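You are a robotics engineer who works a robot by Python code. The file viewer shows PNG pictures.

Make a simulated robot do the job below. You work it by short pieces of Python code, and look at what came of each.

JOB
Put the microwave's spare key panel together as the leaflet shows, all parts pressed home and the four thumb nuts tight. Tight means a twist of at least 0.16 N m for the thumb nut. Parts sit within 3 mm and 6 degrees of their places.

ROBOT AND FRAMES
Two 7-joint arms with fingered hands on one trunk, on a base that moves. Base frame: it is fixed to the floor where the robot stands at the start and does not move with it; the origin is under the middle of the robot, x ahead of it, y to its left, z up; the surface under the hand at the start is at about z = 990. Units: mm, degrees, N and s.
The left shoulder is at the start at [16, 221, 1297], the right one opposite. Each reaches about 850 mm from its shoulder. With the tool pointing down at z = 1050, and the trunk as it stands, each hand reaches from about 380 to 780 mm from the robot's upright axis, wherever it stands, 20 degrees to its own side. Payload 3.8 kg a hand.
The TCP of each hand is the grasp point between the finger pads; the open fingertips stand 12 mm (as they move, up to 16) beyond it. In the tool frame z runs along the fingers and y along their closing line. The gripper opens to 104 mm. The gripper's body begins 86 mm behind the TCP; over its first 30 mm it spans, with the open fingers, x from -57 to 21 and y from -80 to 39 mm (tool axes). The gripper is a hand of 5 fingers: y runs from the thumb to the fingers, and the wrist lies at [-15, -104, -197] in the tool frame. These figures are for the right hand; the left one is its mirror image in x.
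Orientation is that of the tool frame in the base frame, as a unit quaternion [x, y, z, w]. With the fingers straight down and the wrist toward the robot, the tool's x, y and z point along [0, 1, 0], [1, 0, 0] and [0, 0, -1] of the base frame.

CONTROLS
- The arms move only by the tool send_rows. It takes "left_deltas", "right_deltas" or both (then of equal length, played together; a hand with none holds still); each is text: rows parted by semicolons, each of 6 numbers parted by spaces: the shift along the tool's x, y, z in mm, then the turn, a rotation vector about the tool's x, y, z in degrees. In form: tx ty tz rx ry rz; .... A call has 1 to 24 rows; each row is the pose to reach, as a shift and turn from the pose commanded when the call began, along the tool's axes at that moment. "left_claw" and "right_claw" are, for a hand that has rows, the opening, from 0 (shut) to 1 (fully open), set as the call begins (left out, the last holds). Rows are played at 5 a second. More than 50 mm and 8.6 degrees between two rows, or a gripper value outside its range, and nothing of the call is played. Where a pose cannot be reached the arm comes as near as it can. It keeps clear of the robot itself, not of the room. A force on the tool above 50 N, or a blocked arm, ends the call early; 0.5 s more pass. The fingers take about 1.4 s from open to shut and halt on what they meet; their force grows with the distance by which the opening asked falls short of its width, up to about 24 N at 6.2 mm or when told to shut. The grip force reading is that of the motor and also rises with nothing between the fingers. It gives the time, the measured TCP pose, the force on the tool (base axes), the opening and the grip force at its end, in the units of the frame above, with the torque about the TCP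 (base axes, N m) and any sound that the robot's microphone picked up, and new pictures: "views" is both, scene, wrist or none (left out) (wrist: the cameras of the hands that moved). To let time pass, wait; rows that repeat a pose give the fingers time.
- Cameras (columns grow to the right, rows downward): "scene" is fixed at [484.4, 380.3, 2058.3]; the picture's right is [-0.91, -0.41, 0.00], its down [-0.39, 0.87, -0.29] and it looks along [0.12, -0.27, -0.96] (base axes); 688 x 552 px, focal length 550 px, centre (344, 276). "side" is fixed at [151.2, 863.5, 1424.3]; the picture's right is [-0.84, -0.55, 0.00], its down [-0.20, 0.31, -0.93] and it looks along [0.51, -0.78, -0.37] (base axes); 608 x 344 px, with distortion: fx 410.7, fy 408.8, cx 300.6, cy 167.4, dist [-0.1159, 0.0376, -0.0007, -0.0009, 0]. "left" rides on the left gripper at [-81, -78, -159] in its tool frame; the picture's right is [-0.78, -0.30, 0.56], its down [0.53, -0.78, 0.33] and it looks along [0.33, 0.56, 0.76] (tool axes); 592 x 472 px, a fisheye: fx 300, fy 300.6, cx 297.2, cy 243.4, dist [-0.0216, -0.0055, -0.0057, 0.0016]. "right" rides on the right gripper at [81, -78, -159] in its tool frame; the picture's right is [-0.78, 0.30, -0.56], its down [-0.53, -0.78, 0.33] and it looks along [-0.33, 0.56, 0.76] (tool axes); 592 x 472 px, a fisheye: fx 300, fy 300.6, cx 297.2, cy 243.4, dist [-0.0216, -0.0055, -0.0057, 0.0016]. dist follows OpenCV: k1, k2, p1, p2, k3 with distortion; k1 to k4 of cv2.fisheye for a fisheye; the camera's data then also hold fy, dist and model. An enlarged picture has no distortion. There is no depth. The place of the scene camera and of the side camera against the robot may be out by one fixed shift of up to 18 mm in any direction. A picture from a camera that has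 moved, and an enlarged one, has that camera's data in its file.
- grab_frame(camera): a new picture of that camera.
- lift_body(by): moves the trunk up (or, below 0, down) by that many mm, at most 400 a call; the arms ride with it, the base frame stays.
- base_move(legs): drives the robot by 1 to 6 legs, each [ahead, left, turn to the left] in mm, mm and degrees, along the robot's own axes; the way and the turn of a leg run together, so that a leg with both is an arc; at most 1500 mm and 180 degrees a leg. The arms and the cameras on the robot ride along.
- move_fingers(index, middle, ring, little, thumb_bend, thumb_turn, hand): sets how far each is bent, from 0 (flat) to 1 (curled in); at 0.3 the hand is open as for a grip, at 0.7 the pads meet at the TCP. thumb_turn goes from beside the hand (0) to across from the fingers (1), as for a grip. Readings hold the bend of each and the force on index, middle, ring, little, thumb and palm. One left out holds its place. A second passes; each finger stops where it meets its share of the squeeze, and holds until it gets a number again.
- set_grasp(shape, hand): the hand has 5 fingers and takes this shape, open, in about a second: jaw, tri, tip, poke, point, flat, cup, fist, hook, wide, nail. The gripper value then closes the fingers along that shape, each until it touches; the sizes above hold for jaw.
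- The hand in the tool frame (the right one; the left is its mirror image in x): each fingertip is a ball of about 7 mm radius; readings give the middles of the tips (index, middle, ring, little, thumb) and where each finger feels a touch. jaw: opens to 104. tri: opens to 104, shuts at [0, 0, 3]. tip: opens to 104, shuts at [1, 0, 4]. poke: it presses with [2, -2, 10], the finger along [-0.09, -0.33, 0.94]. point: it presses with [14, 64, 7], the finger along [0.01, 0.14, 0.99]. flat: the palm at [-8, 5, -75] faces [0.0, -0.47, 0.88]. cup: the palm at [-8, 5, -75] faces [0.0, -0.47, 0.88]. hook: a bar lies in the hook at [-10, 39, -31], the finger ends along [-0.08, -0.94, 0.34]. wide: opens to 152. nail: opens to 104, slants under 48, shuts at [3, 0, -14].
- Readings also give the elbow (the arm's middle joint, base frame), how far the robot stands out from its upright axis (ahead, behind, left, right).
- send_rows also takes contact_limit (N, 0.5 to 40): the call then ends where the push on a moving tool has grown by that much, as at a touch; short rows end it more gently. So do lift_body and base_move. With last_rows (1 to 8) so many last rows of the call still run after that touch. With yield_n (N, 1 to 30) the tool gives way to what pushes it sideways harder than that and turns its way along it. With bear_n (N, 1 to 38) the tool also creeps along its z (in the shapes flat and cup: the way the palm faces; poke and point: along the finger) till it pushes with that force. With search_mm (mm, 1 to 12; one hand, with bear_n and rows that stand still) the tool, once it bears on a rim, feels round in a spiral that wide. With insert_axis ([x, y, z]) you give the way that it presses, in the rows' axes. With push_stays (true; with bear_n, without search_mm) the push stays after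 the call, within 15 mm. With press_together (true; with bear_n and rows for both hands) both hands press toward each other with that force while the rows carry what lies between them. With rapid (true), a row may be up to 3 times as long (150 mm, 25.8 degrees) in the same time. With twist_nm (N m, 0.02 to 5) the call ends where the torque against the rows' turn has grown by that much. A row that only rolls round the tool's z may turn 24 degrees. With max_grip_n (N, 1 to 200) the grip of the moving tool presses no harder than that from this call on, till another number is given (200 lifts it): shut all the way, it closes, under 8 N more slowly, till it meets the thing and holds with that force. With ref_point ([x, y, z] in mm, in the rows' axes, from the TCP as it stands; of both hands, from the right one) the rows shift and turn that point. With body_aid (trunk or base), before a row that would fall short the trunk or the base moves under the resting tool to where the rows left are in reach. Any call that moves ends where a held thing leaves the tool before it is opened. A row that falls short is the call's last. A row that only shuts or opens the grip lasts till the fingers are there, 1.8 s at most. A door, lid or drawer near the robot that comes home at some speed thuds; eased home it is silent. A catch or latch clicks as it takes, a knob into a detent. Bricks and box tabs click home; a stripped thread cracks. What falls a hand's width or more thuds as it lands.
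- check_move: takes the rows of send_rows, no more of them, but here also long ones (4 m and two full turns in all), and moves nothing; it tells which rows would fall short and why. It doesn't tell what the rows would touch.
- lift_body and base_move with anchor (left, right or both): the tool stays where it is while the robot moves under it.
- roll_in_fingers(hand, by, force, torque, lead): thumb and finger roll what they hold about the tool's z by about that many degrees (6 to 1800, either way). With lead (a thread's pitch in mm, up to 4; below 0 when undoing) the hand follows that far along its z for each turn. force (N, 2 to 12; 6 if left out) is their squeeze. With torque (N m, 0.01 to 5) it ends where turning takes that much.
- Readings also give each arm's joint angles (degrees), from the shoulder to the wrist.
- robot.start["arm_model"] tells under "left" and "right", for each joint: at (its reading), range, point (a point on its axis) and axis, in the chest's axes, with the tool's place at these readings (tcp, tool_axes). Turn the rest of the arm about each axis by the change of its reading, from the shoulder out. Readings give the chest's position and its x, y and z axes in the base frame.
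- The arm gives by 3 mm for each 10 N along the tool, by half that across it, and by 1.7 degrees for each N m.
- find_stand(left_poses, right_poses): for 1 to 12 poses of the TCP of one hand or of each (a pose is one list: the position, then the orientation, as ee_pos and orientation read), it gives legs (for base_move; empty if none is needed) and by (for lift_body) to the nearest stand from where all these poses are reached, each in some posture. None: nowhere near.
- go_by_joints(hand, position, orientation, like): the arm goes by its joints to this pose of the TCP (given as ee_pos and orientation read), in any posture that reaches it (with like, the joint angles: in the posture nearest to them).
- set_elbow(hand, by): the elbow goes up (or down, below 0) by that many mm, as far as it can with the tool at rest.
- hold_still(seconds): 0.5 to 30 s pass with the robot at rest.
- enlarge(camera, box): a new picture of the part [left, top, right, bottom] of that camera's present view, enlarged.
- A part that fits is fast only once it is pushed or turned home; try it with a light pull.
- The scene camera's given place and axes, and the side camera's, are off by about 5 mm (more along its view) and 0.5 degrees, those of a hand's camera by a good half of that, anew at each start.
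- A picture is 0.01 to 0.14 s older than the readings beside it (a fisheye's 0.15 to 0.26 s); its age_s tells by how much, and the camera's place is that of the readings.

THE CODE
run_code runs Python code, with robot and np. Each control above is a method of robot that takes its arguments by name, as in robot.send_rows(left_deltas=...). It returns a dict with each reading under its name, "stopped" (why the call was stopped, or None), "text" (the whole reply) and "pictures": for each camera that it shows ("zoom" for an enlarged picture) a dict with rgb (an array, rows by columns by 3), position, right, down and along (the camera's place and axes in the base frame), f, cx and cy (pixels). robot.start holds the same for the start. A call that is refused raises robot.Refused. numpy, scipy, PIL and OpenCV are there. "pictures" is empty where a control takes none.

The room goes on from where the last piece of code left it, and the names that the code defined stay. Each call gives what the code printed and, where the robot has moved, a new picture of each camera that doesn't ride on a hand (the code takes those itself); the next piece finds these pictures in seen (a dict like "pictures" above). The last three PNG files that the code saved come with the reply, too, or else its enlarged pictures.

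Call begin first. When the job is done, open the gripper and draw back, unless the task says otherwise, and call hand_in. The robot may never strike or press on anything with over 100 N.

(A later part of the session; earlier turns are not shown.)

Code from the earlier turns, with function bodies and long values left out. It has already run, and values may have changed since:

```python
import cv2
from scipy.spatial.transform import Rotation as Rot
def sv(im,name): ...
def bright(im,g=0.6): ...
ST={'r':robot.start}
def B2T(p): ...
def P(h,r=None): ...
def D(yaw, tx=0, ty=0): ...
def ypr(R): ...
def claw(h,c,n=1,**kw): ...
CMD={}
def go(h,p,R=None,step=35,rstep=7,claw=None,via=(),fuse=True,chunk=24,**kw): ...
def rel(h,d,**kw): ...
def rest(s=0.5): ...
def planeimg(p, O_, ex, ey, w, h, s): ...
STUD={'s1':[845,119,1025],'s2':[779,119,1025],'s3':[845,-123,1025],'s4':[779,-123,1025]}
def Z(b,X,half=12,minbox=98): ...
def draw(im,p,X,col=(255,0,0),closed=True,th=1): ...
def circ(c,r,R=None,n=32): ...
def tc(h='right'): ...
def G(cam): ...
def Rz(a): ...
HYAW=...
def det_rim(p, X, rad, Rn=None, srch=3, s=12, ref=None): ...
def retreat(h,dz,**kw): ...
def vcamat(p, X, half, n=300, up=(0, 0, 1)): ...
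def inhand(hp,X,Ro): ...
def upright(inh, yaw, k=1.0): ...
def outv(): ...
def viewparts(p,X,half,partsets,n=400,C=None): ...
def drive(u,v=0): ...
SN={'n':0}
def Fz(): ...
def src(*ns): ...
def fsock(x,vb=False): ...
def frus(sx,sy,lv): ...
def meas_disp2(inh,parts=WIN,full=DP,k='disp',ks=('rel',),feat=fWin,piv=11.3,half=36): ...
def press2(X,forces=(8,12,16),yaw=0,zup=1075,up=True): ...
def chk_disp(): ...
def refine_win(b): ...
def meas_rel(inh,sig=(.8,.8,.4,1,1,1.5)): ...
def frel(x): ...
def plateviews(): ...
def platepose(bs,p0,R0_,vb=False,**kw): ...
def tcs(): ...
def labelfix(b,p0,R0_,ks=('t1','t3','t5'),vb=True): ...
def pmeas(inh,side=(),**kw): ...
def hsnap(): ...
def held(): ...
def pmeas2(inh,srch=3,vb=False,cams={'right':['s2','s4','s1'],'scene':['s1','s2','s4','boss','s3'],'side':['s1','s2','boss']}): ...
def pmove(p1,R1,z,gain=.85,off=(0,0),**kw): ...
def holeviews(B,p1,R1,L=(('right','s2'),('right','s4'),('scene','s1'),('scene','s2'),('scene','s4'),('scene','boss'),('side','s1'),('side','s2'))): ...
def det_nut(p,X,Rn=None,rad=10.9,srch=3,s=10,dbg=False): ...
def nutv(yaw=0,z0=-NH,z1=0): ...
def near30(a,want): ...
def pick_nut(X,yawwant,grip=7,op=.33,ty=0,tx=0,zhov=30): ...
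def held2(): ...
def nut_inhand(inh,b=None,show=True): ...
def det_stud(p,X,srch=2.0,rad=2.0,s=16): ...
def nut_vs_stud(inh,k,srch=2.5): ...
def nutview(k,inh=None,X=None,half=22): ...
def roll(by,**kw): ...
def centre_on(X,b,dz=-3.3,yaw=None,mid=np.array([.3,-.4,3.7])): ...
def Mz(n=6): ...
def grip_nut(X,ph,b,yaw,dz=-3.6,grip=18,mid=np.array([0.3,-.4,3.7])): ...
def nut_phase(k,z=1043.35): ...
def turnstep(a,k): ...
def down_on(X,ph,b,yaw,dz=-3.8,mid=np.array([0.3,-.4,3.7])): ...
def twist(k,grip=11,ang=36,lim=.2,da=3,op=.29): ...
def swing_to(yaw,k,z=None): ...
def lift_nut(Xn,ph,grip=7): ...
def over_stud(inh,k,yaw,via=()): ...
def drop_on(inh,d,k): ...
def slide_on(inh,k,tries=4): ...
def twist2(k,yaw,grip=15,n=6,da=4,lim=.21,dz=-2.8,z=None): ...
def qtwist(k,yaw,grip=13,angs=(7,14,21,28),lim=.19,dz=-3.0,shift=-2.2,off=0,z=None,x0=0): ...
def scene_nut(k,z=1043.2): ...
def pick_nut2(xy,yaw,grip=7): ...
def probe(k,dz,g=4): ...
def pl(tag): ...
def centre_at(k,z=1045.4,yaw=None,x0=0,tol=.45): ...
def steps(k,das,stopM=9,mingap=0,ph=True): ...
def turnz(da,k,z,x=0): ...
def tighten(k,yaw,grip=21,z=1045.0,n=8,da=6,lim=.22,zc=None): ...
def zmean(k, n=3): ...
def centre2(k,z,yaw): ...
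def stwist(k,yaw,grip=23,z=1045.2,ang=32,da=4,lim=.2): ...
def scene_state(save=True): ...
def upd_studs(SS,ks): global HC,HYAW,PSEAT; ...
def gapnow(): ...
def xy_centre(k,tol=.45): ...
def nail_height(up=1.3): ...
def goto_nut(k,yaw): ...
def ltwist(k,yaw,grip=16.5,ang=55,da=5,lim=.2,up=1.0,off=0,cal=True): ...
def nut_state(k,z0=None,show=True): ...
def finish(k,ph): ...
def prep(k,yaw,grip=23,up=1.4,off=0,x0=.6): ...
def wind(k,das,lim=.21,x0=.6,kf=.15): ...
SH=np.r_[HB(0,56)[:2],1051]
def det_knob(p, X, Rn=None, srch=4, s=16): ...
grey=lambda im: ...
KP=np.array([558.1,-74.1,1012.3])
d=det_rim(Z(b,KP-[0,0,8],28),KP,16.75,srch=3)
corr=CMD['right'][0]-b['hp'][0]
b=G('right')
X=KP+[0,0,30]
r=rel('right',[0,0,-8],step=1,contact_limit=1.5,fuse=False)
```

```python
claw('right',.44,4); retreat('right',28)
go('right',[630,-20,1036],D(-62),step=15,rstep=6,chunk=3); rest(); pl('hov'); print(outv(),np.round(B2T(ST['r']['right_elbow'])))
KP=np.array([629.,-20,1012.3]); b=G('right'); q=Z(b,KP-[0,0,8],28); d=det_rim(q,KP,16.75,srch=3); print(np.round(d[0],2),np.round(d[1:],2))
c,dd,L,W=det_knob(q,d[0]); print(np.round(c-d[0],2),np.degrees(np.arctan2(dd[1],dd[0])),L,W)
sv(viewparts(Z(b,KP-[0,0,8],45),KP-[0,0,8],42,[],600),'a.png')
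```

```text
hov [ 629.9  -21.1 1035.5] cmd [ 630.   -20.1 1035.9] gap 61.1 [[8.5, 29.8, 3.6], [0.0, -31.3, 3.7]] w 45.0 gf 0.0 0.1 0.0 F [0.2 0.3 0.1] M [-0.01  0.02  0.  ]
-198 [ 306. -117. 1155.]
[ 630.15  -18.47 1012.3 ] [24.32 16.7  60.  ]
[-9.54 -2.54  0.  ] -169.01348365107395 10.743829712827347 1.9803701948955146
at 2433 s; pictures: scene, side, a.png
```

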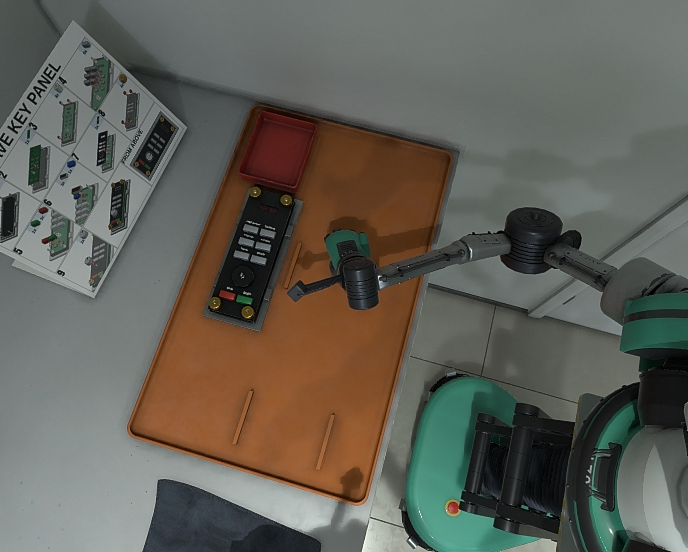

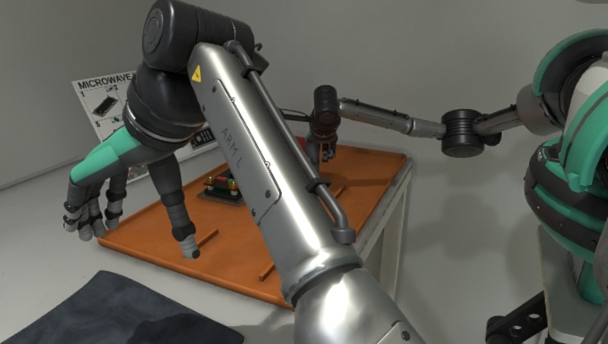

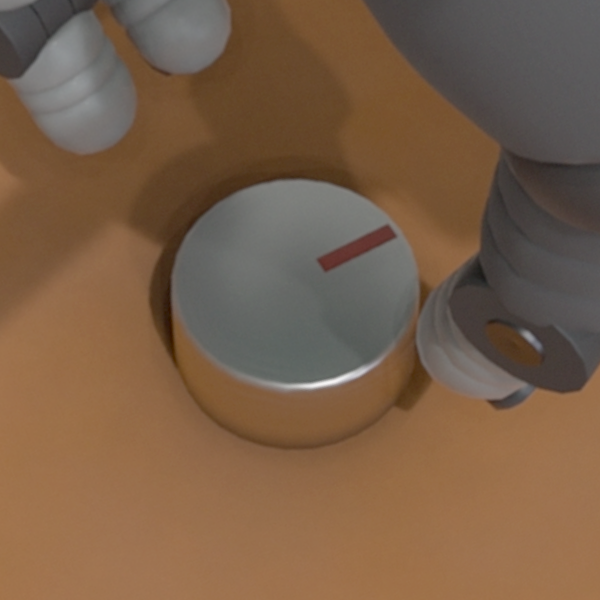

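```python
corr=CMD['right'][0]-b['hp'][0]; print(corr); KP=d[0]
go('right',np.r_[(KP+corr*.75)[:2],1026],D(-62),step=5,contact_limit=2.5,fuse=False)
r=go('right',np.r_[(KP+corr*.75)[:2],1010.6],D(-62),step=3,contact_limit=2,fuse=False); rest(); pl('down'); print(r['stopped'])
b=G('right'); q=Z(b,KP-[0,0,8],28); d=det_rim(q,KP,16.75,srch=3); print('knob in tool',np.round(b['hp'][1].inv().apply(d[0]-b['hp'][0]),2),np.round(d[1:],2))
assert not r['stopped']
claw('right',0,6,max_grip_n=8); rest(); pl('grip'); tc(); held2()
b1=G('right'); q1=Z(b1,KP-[0,0,8],28); d1=det_rim(q1,KP,16.75,srch=3); print('knob in tool',np.round(b1['hp'][1].inv().apply(d1[0]-b1['hp'][0]),2),np.round(d1[1:],2))
KIN=inhand(b1['hp'],d1[0],Rz(0))
rel('right',[0,0,4],step=2,fuse=False); rest(); held2()
rel('right',[0,0,26],step=6,fuse=False); rest(); pl('l30'); held2()
b=G('right'); X=b['hp'][0]+b['hp'][1].apply(KIN[0]); q=Z(b,X-[0,0,8],28); d=det_rim(q,X,16.75,srch=3); print('knob in tool',np.round(b['hp'][1].inv().apply(d[0]-b['hp'][0]),2),np.round(d[1:],2))
ims=[]
for qq,dd_ in ((q1,d1),(q,d)):
    v=vcamat(qq,dd_[0]-[0,0,8],27,600); im=bright(v['rgb']).copy(); draw(im,v,circ(dd_[0],17)); draw(im,v,circ(dd_[0]-[0,0,16],17),(0,255,0)); ims.append(im)
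sv(np.hstack(ims),'a.png')
```

```text
[ 0.25  -0.04   0.247]
down [ 629.6  -18.6 1009.8] cmd [ 630.3  -18.5 1010.6] gap 61.1 [[8.5, 29.8, 3.6], [0.0, -31.3, 3.7]] w 45.0 gf 0.0 0.0 0.1 F [-0.  -0.2 -0.4] M [-0.   -0.02  0.04]
None
knob in tool [-0.22  0.1  -1.65] [23.4  16.73 60.  ]
grip [ 629.7  -18.6 1009.8] cmd [ 630.3  -18.5 1010.6] gap 41.5 [[9.5, 20.1, 4.2], [0.1, -21.4, 2.8]] w 28.3 gf 8.1 3.9 7.2 F [ 0.  -0.2 -0. ] M [ 0.01 -0.02  0.  ]
 w 28.3 ff [3.9, 3.7, 0.0, 0.1, 7.2, 0.0] touch [[6.4, 16.3, 4.0], [-6.1, 15.5, 3.9], None, None, [0.1, -15.3, 2.5]] tips [[9.5, 20.1, 4.2], [-9.0, 20.8, 4.6], [0.1, -21.4, 2.8]] F [ 0.   -0.21 -0.02]
knob in tool [-0.47  0.26 -1.65] [15.45 16.75 60.  ]
l30 [ 629.9  -19.5 1041.8] cmd [ 630.3  -18.5 1040.6] gap 41.5 [[9.5, 20.1, 4.2], [0.1, -21.4, 2.8]] w 28.3 gf 8.3 3.8 7.1 F [ 0.1  0.  -0. ] M [ 0.02 -0.02  0.  ]
knob in tool [-0.44  0.22 -1.65] [15.23 16.78 60.  ]
at 2442 s; pictures: scene, side, a.png
```

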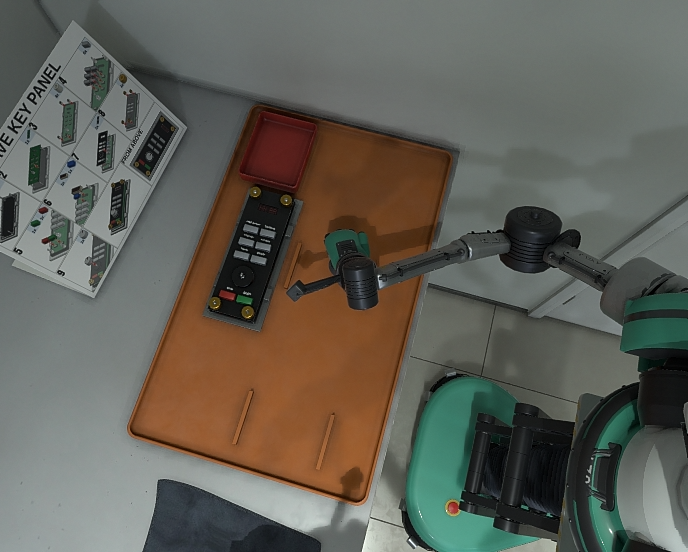

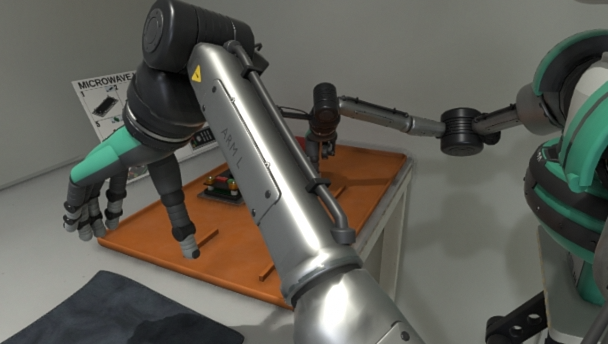

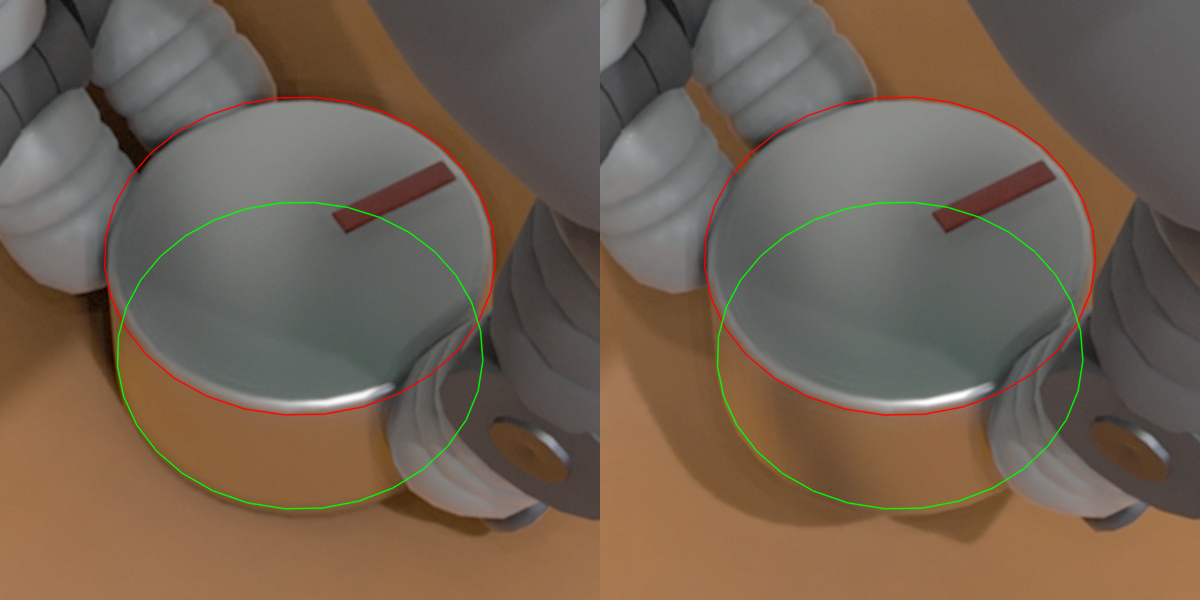

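```python
go('right',[625,0,1095],D(-62),step=15); held2()
go('right',[610,20,1095],D(17),step=15,rstep=6,chunk=3); held2(); print(outv(),np.round(B2T(ST['r']['right_elbow'])))
drive(45); held2(); pl('drv'); print(outv(),np.round(B2T(ST['r']['right_elbow'])))
b=G('right'); X=b['hp'][0]+b['hp'][1].apply(KIN[0]); q=Z(b,X-[0,0,8],28); d=det_rim(q,X,16.75,srch=2); print('knob in tool',np.round(b['hp'][1].inv().apply(d[0]-b['hp'][0]),2),np.round(d[1:],2))
c,dd,L,W=det_knob(q,d[0]); print(np.round(c-d[0],2),np.degrees(np.arctan2(dd[1],dd[0])),L,W)
sv(viewparts(Z(b,X-[0,0,20],60),X-[0,0,20],58,[],700),'a.png')
```

```text
-292 [ 253. -213. 1225.]
base [ 233.3  242.5 1304.2] [218.2, 273.0, 8.0]
drv [ 785.3   19.9 1095.1] cmd [ 785.3   19.9 1095.1] gap 41.8 [[9.5, 20.1, 4.2], [-0.3, -21.7, 2.8]] w 26.2 gf 8.3 3.5 7.0 F [-0.2 -0.6 -0. ] M [ 0.01 -0.01 -0.02]
-292 [ 428. -216. 1227.]
knob in tool [-0.4  -0.22 -1.65] [15.72 16.66 60.  ]
[ 0.7  -9.93  0.  ] -88.83968365701381 11.578080622849411 2.7523525043325416
at 2451 s; pictures: scene, side, a.png
```

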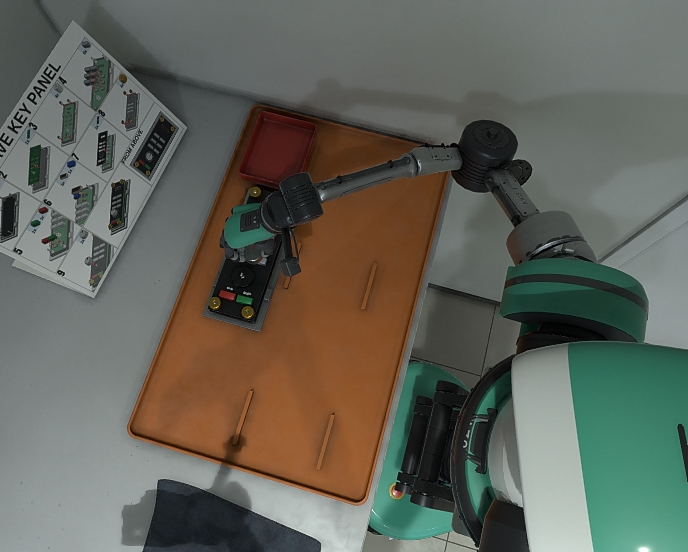

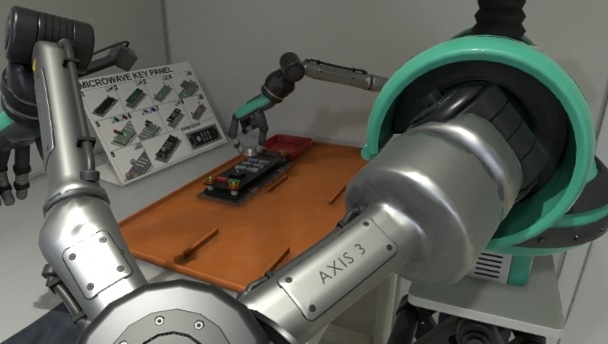

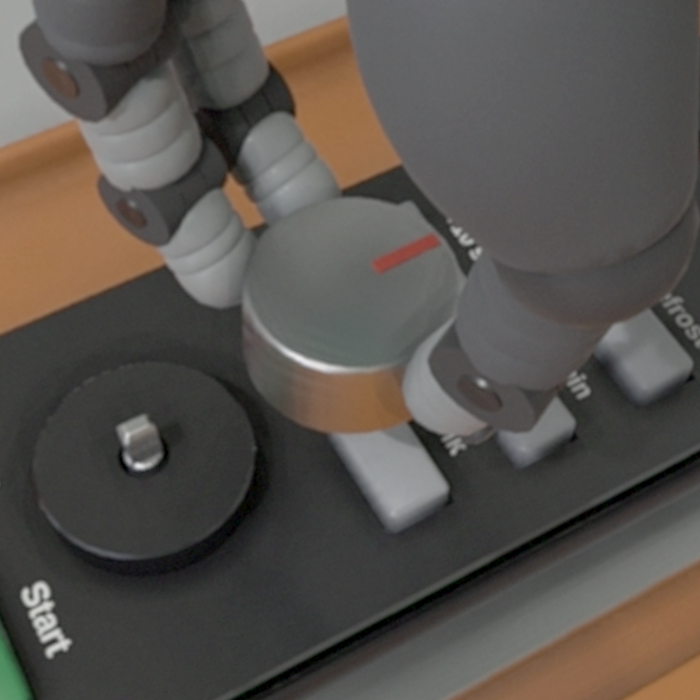

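```python
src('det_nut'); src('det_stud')
go('right',[812,22,1074],D(16),step=8,contact_limit=2.5,fuse=False); rest(); held2()
def panel_marks(b,show=False):
    o={}
    for k in ('s1','s2'):
        X=np.r_[STUD[k][:2],1043.2]; d=det_nut(Z(b,X-[0,0,4],20),X,srch=3); o[k]=d[0]
    X=np.r_[SH[:2],1040.7]; q=Z(b,X,28); d=det_rim(q,X,21,srch=2); o['boss']=d[0] if d else None; o['bq']=d[1:] if d else None; o['q']=q
    return o
b=G('right'); o=panel_marks(b); print({k:np.round(v,2) for k,v in o.items() if k!='q'})
X=np.r_[SH[:2],1040.7]; q=Z(b,X+[0,0,5],12); d=det_rim(q,X,4.7,srch=2); print('hole',np.round(d[0],2),np.round(d[1:],2))
im=bright(planeimg(q,np.r_[SH[:2],1052],[0,-1,0],[1,0,0],20,20,40)).copy()
cv2.line(im,(400,0),(400,800),(255,0,0)); cv2.line(im,(0,400),(800,400),(255,0,0)); sv(im,'a.png')
v=vcamat(o['q'],X,28,700); im=bright(v['rgb']).copy(); draw(im,v,circ(o['boss'],21)); draw(im,v,circ(d[0],4.7)); sv(im,'b.png')
SV2=q; O2=o; print(b['position'])
sd=G('side'); SV3=Z(sd,X+[0,0,15],40); sv(viewparts(SV3,X+[0,0,15],40,[],800),'c.png')
```

```text
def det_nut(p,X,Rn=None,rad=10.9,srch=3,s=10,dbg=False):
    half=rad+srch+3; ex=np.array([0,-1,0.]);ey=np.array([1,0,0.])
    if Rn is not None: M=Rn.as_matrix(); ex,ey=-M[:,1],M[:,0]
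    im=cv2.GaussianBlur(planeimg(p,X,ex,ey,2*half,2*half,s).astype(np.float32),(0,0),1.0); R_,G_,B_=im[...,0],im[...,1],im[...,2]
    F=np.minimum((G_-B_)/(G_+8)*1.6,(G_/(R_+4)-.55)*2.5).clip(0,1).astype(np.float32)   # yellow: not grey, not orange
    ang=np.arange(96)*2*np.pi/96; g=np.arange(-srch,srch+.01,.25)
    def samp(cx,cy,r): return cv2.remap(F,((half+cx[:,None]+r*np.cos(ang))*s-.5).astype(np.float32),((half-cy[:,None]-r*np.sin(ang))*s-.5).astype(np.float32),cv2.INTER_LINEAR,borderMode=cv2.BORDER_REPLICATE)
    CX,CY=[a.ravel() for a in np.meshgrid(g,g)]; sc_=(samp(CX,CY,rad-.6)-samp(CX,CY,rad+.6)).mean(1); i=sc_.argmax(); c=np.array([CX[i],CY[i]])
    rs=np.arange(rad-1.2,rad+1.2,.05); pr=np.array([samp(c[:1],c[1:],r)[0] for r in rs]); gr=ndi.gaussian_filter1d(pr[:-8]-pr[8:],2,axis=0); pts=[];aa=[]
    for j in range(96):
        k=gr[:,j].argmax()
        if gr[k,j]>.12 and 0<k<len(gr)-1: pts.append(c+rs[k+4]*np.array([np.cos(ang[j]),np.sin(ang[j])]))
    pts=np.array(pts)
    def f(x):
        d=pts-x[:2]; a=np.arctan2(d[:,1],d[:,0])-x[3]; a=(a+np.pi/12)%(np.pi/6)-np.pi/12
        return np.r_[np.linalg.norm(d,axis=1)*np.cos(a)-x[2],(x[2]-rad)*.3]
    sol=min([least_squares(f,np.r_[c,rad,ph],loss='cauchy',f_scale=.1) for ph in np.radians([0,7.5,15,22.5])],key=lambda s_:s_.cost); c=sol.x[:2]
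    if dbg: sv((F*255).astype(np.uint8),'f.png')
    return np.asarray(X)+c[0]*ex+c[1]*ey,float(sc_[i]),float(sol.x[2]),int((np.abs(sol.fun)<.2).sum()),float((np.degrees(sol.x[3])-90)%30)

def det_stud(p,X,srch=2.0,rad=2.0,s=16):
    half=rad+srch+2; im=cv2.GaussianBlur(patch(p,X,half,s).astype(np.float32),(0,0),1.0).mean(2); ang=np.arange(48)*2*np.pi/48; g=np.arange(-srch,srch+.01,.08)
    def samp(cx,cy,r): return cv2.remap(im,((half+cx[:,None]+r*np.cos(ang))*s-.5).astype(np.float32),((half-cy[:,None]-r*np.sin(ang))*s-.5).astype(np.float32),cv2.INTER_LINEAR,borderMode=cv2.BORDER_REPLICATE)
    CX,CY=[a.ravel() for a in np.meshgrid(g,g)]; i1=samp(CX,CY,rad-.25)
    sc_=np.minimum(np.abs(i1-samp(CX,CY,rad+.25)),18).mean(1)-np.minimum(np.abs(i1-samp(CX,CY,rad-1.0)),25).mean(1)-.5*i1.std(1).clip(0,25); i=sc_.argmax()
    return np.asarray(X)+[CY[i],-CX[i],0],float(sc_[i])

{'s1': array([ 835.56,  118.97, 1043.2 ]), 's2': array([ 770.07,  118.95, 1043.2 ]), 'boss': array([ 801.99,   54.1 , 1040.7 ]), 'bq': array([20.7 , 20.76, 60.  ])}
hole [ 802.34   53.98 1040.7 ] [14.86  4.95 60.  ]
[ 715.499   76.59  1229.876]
at 2454 s; pictures: scene, side, a.png, b.png, c.png
```

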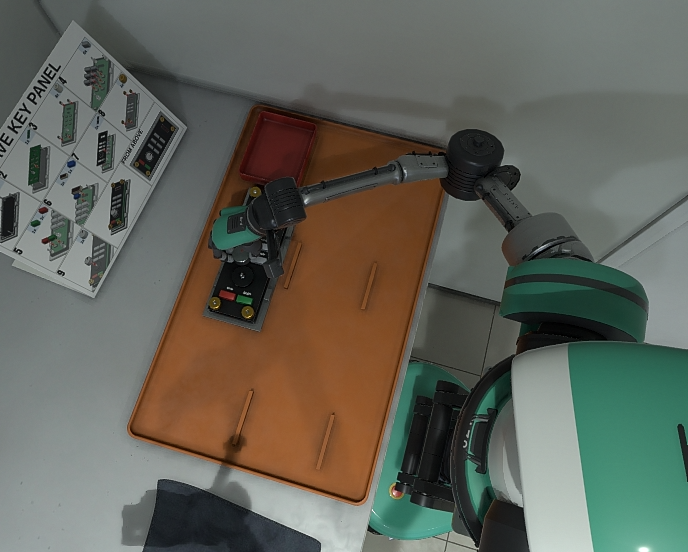

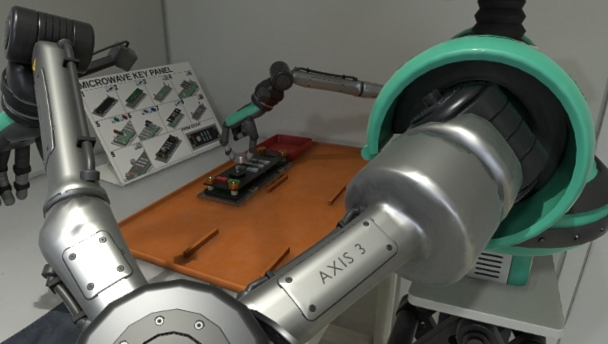

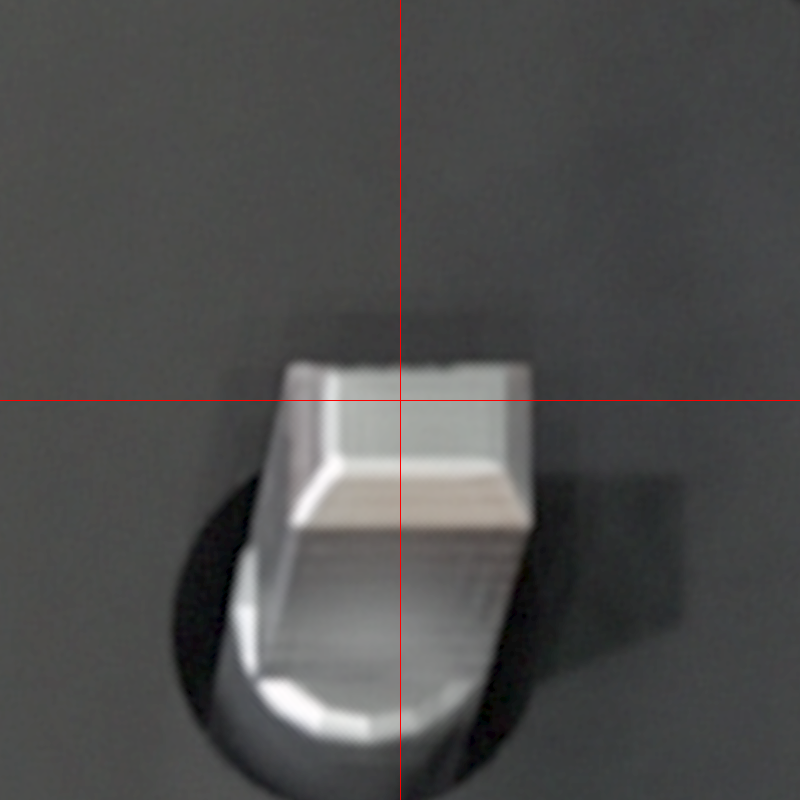

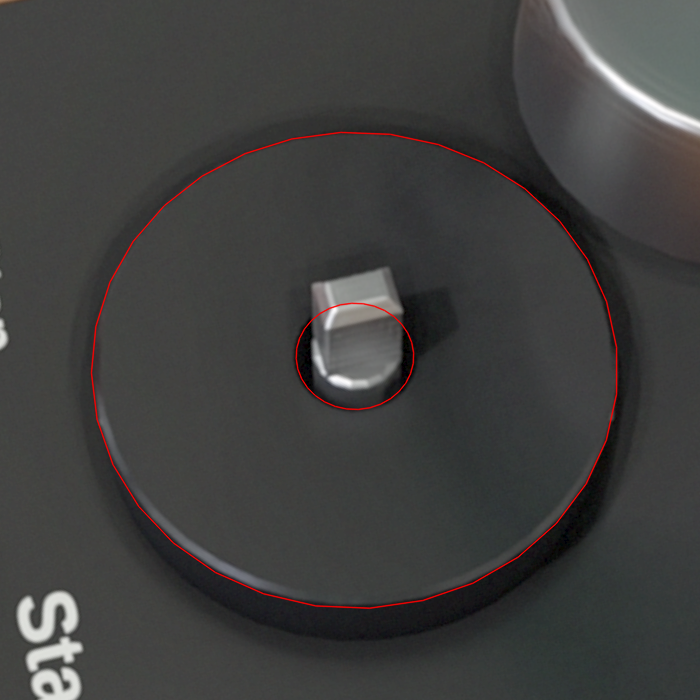

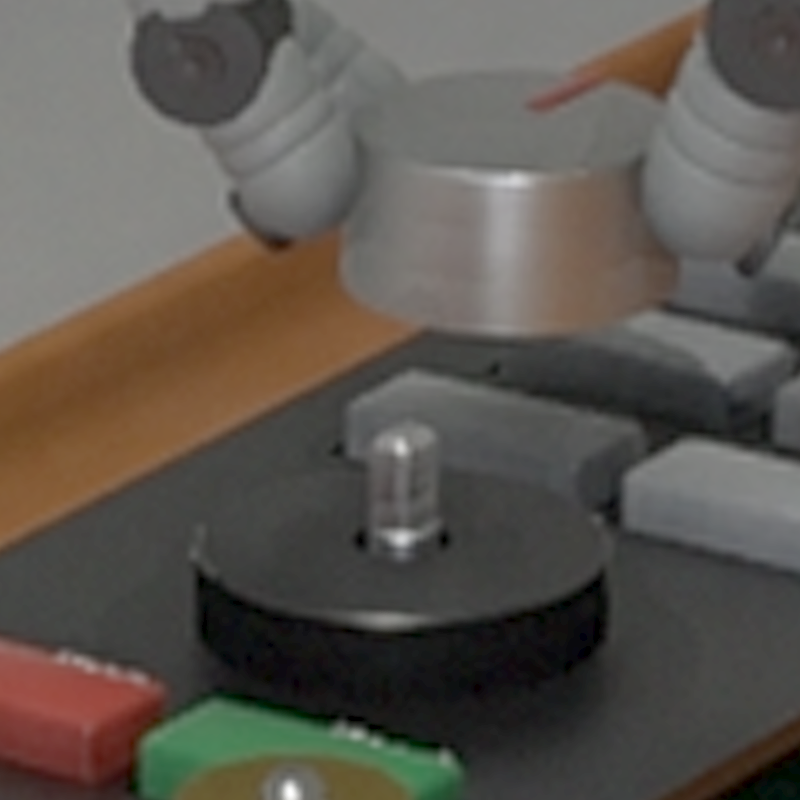

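```python
OFFN=np.array([802.5,53.73])-(O2['s1']+O2['s2'])[:2]/2; OFFB=np.array([802.5,53.73])-O2['boss'][:2]
def knob_meas(show=True):
    b=G('right'); o=panel_marks(b); mid=(o['s1']+o['s2'])[:2]/2; S=mid+OFFN
    Rk=b['hp'][1]*KIN[1]; X=b['hp'][0]+b['hp'][1].apply(KIN[0]); q=Z(b,X-[0,0,8],30)
    up=Rk.apply([0,0,1]); Rn=Rot.align_vectors([up],[[0,0,1]])[0]
    d=det_rim(q,X,16.75,Rn,srch=2); top=d[0]; c,dd,L,W=det_knob(q,top+up*.5,Rn); ang=np.degrees(np.arctan2(dd[1],dd[0]))
    bot=top-up*16
    print(' shaft',np.round(S,2),'by boss',np.round(o['boss'][:2]+OFFB,2) if o['boss'] is not None else None,np.round(o['bq'],1) if o['bq'] else None,'knob top',np.round(top,2),np.round(d[1:],1),'bottom',np.round(bot,2),'up',np.round(np.degrees(up[:2]),1),'mark',round(ang,1),'mark off',np.round(c-top,2))
    if show:
        ims=[]; sd=Z(G('side'),X-[0,0,14],34)
        for qq in (q,sd):
            v=vcamat(qq,X-[0,0,14],30,700); im=bright(v['rgb']).copy(); draw(im,v,circ(top,17,Rn)); draw(im,v,circ(bot,17,Rn),(0,255,0)); draw(im,v,circ(np.r_[S,1040.7],21),(0,255,255)); draw(im,v,np.array([np.r_[S,1040.7],np.r_[S,1052]]),(0,255,255),False); ims.append(im)
        sv(np.hstack(ims),'a.png')
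    return dict(S=S,top=top,bot=bot,ang=ang,b=b,up=up,o=o)
RK=upright(KIN,D(16)); print(ypr(RK))
pk_=np.r_[802.6,53.9,1056+16]-RK.apply(KIN[0])
go('right',pk_+[0,0,3],RK,step=6,contact_limit=2,fuse=False); go('right',pk_,RK,step=2,contact_limit=2,fuse=False); rest(); held2(); m=knob_meas()
```

```text
(np.float64(15.999944366420085), array([ 0.036, -0.226]))
 shaft [803.97  53.59] by boss [804.12  53.45] [15.3 21.  39. ] knob top [ 802.48   53.87 1072.21] [14.3 16.8 59. ] bottom [ 802.46   53.88 1056.21] up [ 0.1 -0.1] mark -89.9 mark off [ 0.24 -9.85  0.49]
at 2457 s; pictures: scene, side, a.png
```

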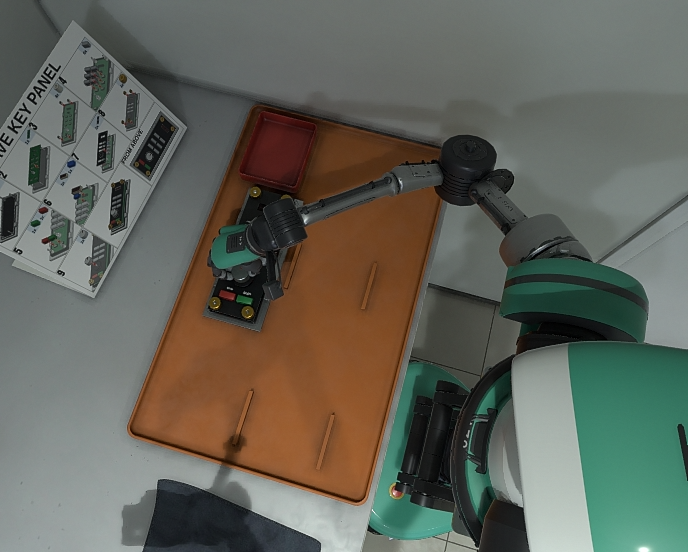

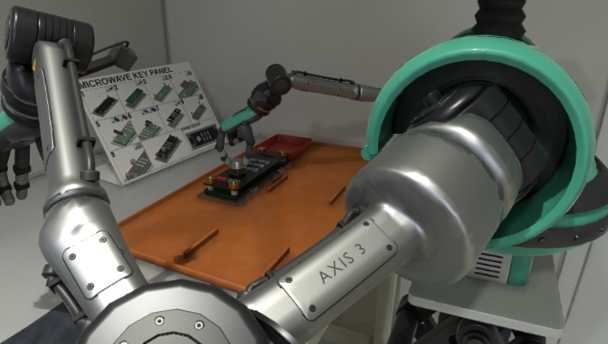

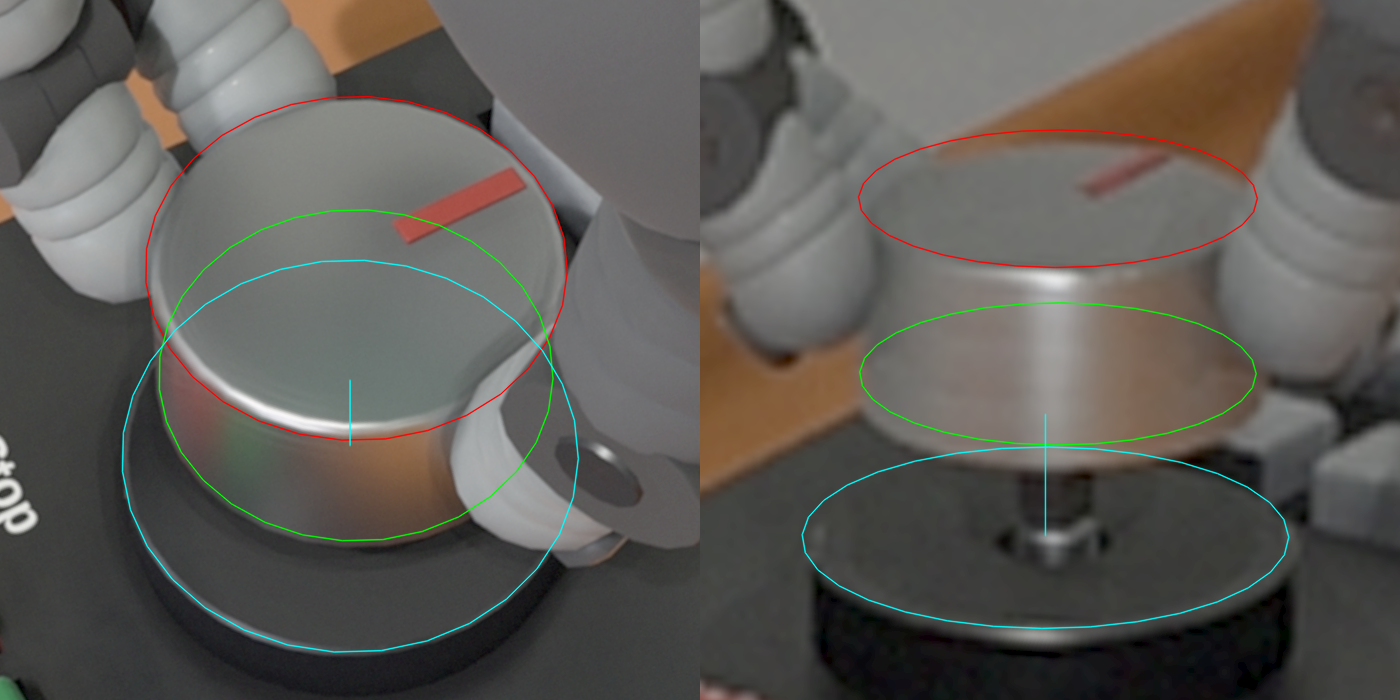

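```python
rel('right',[1.2,-.25,-1.2],fuse=False); rest(); held2(); pl('m'); m=knob_meas()
```

```text
m [ 803.6   53.7 1068.6] cmd [ 803.4   54.  1069.1] gap 41.6 [[9.4, 20.1, 4.8], [-0.7, -21.5, 2.6]] w 25.4 gf 7.8 3.1 6.9 F [-0.1 -0.1 -0.3] M [0.01 0.04 0.01]
 shaft [803.3   53.93] by boss [803.41  54.01] [14.9 20.9 41. ] knob top [ 802.68   52.88 1070.16] [15.6 16.8 58. ] bottom [ 802.66   52.9  1054.16] up [ 0.1 -0.1] mark -87.1 mark off [ 0.64 -9.89  0.49]
at 2458 s; pictures: scene, side, a.png
```

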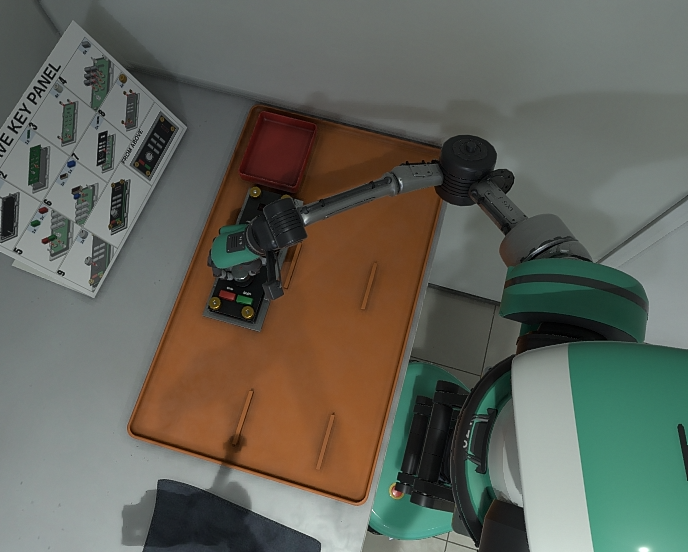

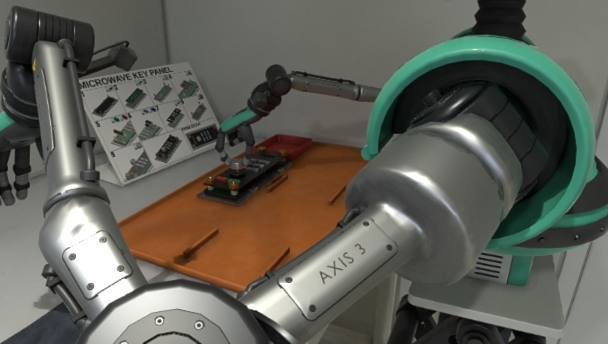

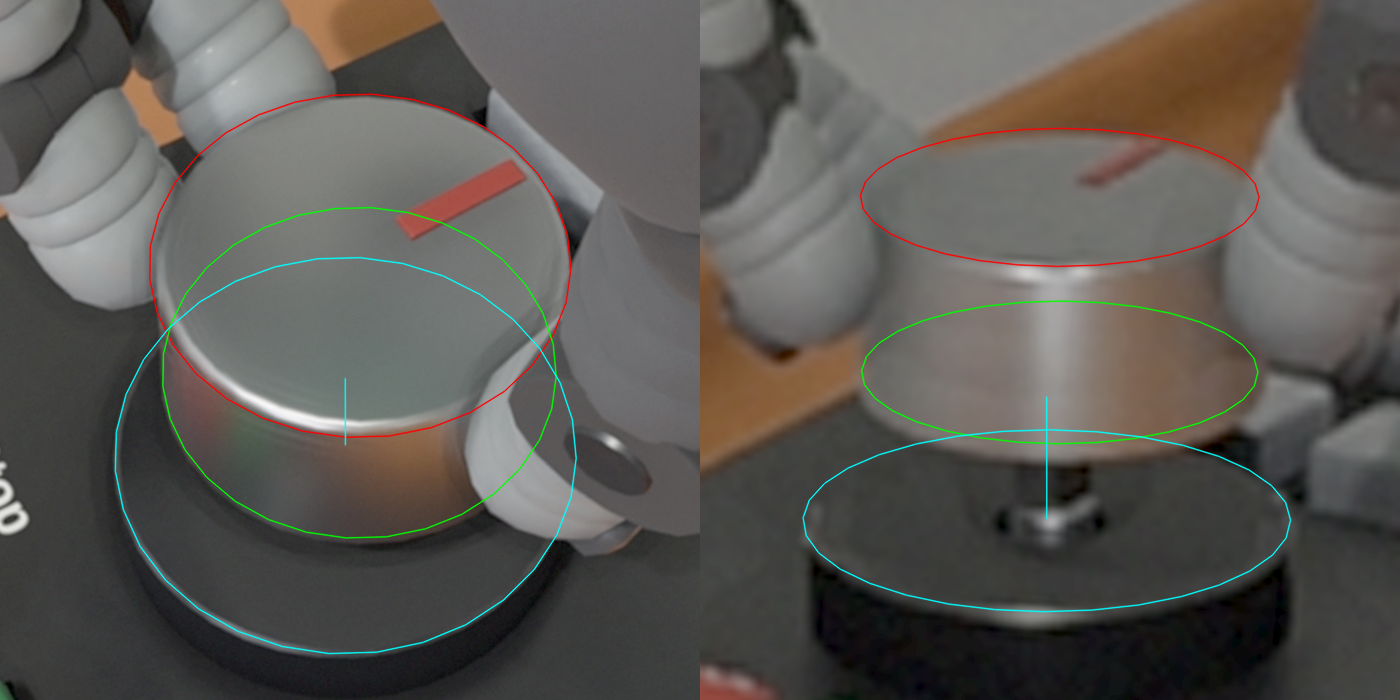

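```python
tc()
def knob_fix(m,dz=0,gain=.85):
    p,R=CMD['right']; e=m['S']-m['bot'][:2]; a=(-90+HYAW-m['ang'])*gain
    c=p+R.apply(m['b']['hp'][1].inv().apply(m['top']-m['b']['hp'][0])); Q=Rz(a); pn=c+Q.apply(p-c)+np.r_[e*gain,dz]
    print(' fix',np.round(e,2),round(a,1)); return go('right',pn,Q*R,fuse=False)
knob_fix(m); rest(); held2(); tc(); m=knob_meas()
```

```text
w 25.4 ff [3.1, 3.8, 0.1, 0.1, 6.9, 0.0] touch [[7.0, 15.2, 3.8], [-7.4, 15.2, 4.9], None, None, [-0.6, -16.1, 3.2]] tips [[9.4, 20.1, 4.8], [-8.4, 19.5, 3.9], [-0.7, -21.5, 2.6]] F [-0.15 -0.13 -0.3 ]
 fix [0.64 1.03] -2.4
 w 25.3 ff [3.2, 3.7, 0.0, 0.0, 6.9, 0.0] touch [[7.6, 15.8, 3.1], [-7.0, 16.2, 3.4], None, None, [-0.8, -17.2, 3.1]] tips [[9.4, 20.1, 4.8], [-8.4, 19.5, 3.9], [-0.7, -21.5, 2.6]] F [-0.    0.2   0.11]
 shaft [803.29  54.26] by boss [803.47  54.19] [16.1 20.9 42. ] knob top [ 803.58   54.95 1070.51] [14.5 16.8 59. ] bottom [ 803.57   54.97 1054.51] up [ 0.  -0.1] mark -91.0 mark off [-0.15 -9.97  0.49]
at 2459 s; pictures: scene, side, a.png
```

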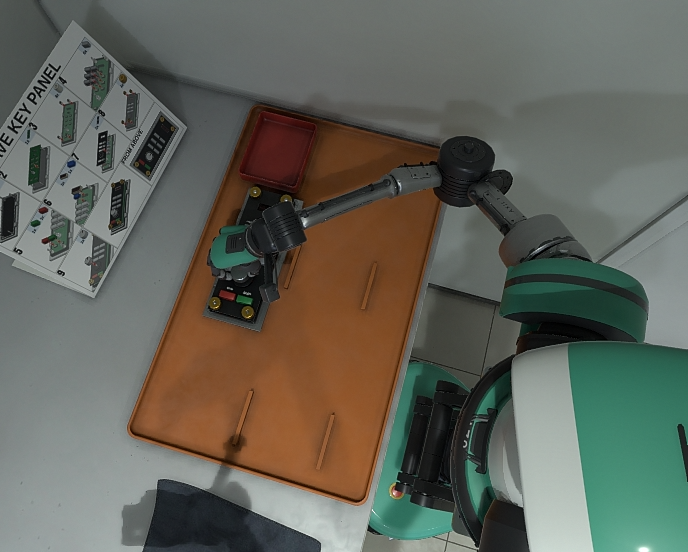

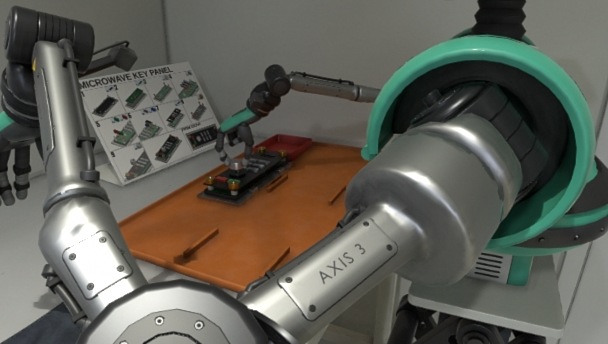

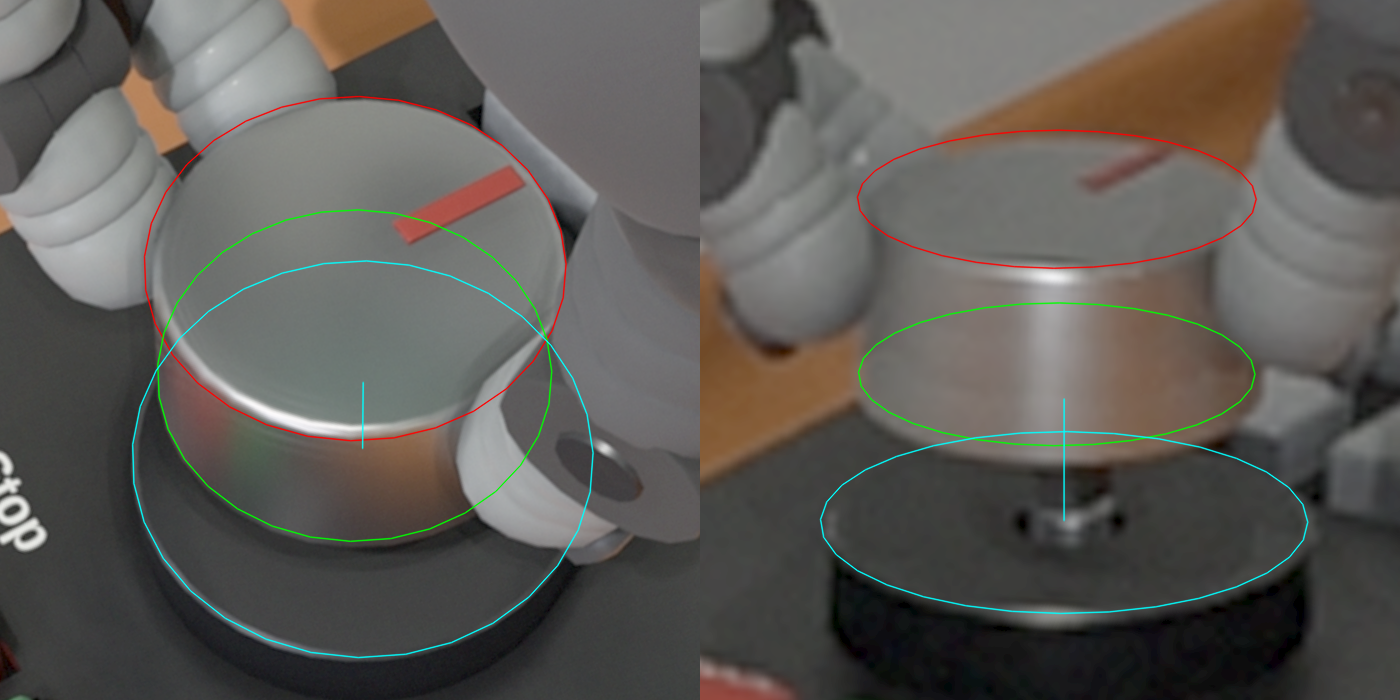

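```python
rel('right',[-.15,-.4,0],fuse=False); n0=SN['n']
for i in range(12):
    rel('right',[0,0,-1],fuse=False); r=rest(); F=B2T(r['right_mean force']); print(i,round(CMD['right'][0][2],1),np.round(P('right')[0],1),np.round(F,1),r['right_finger forces'])
    if F[2]>2 or SN['n']>n0: break
m=knob_meas()
```

```text
0 1068.1 [ 803.    55.6 1068.4] [ 0.1  0.2 -0.2] [3.9, 4.0, 0.0, 0.0, 7.6, 0.0]
1 1067.1 [ 804.6   56.1 1066.5] [-0.4 -0.   0. ] [2.6, 4.6, 0.0, 0.0, 7.6, 0.1]
2 1066.1 [ 804.3   55.  1066.5] [ 0.3 -0.2  0.1] [2.4, 3.4, 0.0, 0.1, 4.9, 0.0]
3 1065.1 [ 802.6   54.6 1065.5] [1.6 0.3 0.7] [2.6, 4.3, 0.1, 0.0, 4.8, 0.0]
4 1064.1 [ 803.5   55.2 1063.2] [0.4 0.4 0.2] [2.3, 3.9, 0.0, 0.0, 5.3, 0.0]
5 1063.1 [ 803.3   54.9 1063. ] [0.4 1.5 0.5] [3.2, 4.2, 0.0, 0.0, 6.3, 0.1]
6 1062.1 [ 803.9   55.4 1063.1] [-0.1  0.3  1.8] [3.0, 4.2, 0.0, 0.1, 6.5, 0.1]
7 1061.1 [ 803.6   55.8 1061.8] [-0.1  0.1  0.6] [2.9, 5.3, 0.0, 0.0, 7.6, 0.0]
8 1060.1 [ 804.9   55.8 1061.3] [-0.   1.1  1.4] [3.4, 4.8, 0.0, 0.0, 7.5, 0.0]
9 1059.1 [ 803.3   56.1 1060.3] [1.  1.  2.2] [3.4, 5.3, 0.1, 0.1, 7.5, 0.1]
 shaft [803.53  54.41] by boss [803.93  54.21] [14.5 21.  39. ] knob top [ 802.23   55.05 1061.92] [ 7.6 16.7 47. ] bottom [ 802.24   55.07 1045.92] up [-0.  -0.1] mark -93.0 mark off [  0.82 -10.14   0.49]
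at 2469 s; pictures: scene, side, a.png
```

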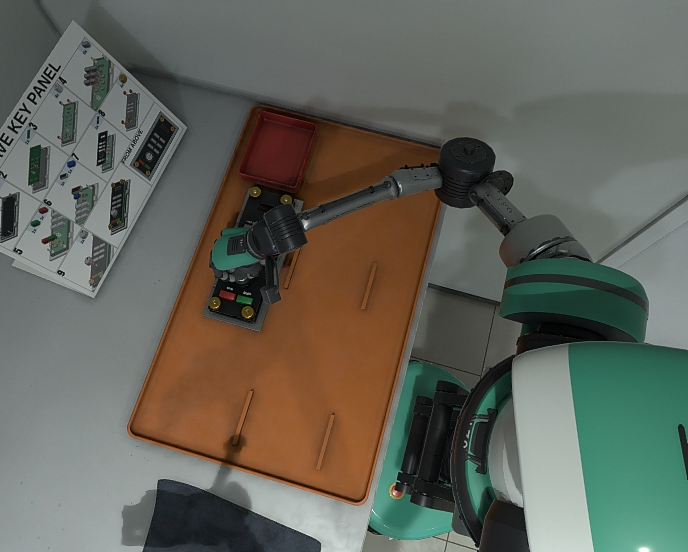

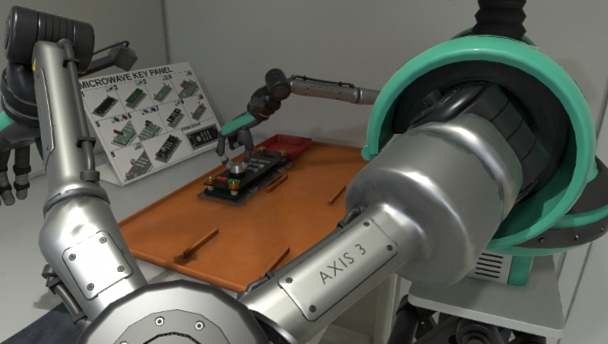

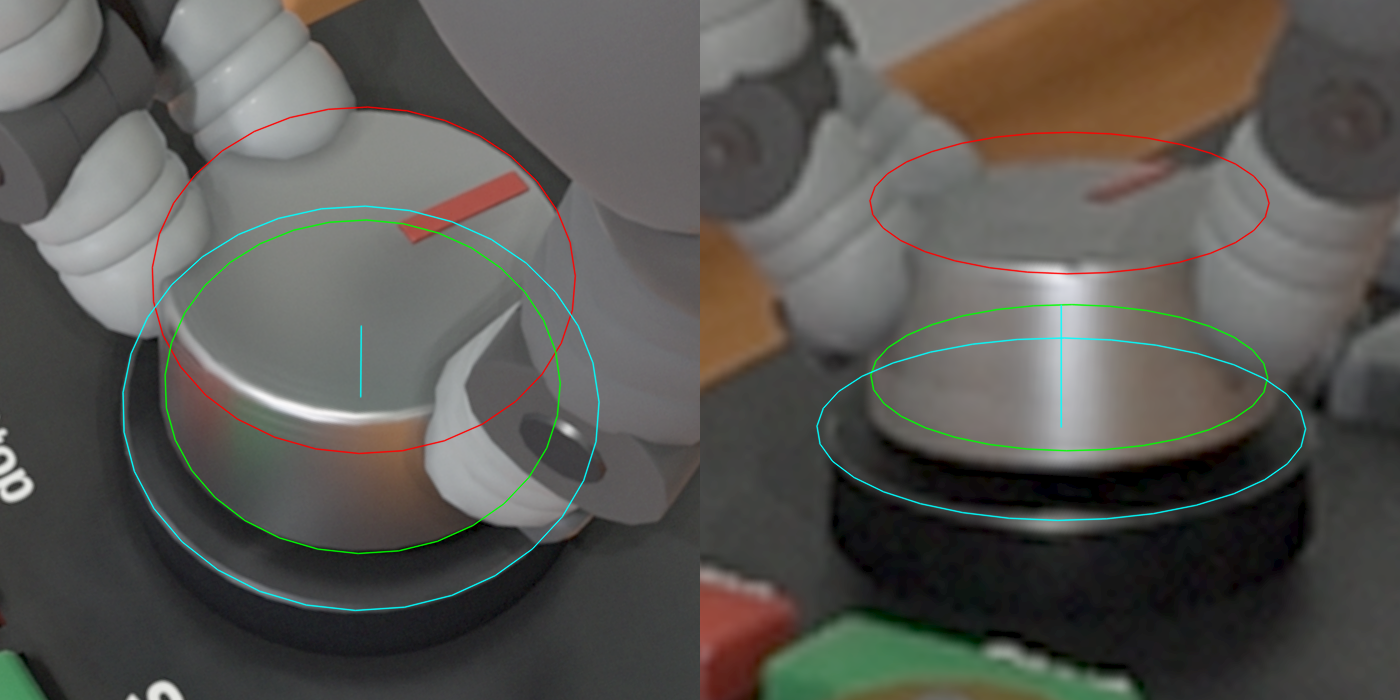

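```python
tc()
b=G('right'); sd=G('side'); sc=G('scene'); X=np.array([803.3,54.3,1053.])
q=Z(b,X,30); qs=Z(sd,X,30); qc=Z(sc,X,30)
vs=[vcamat(a,X,28,800) for a in (q,qs,qc)]
sv(bright(vs[0]['rgb']),'a.png'); sv(bright(vs[1]['rgb']),'b.png'); sv(bright(vs[2]['rgb']),'c.png')
```

```text
w 20.8 ff [3.4, 5.3, 0.1, 0.1, 7.5, 0.1] touch [[8.0, 14.0, 3.5], [-6.6, 16.2, 6.3], None, None, [-0.1, -17.9, 3.5]] tips [[8.4, 14.9, 2.9], [-8.7, 16.8, 2.8], [0.0, -18.4, 3.1]] F [1.04 1.05 2.22]
at 2469 s; pictures: a.png, b.png, c.png
```

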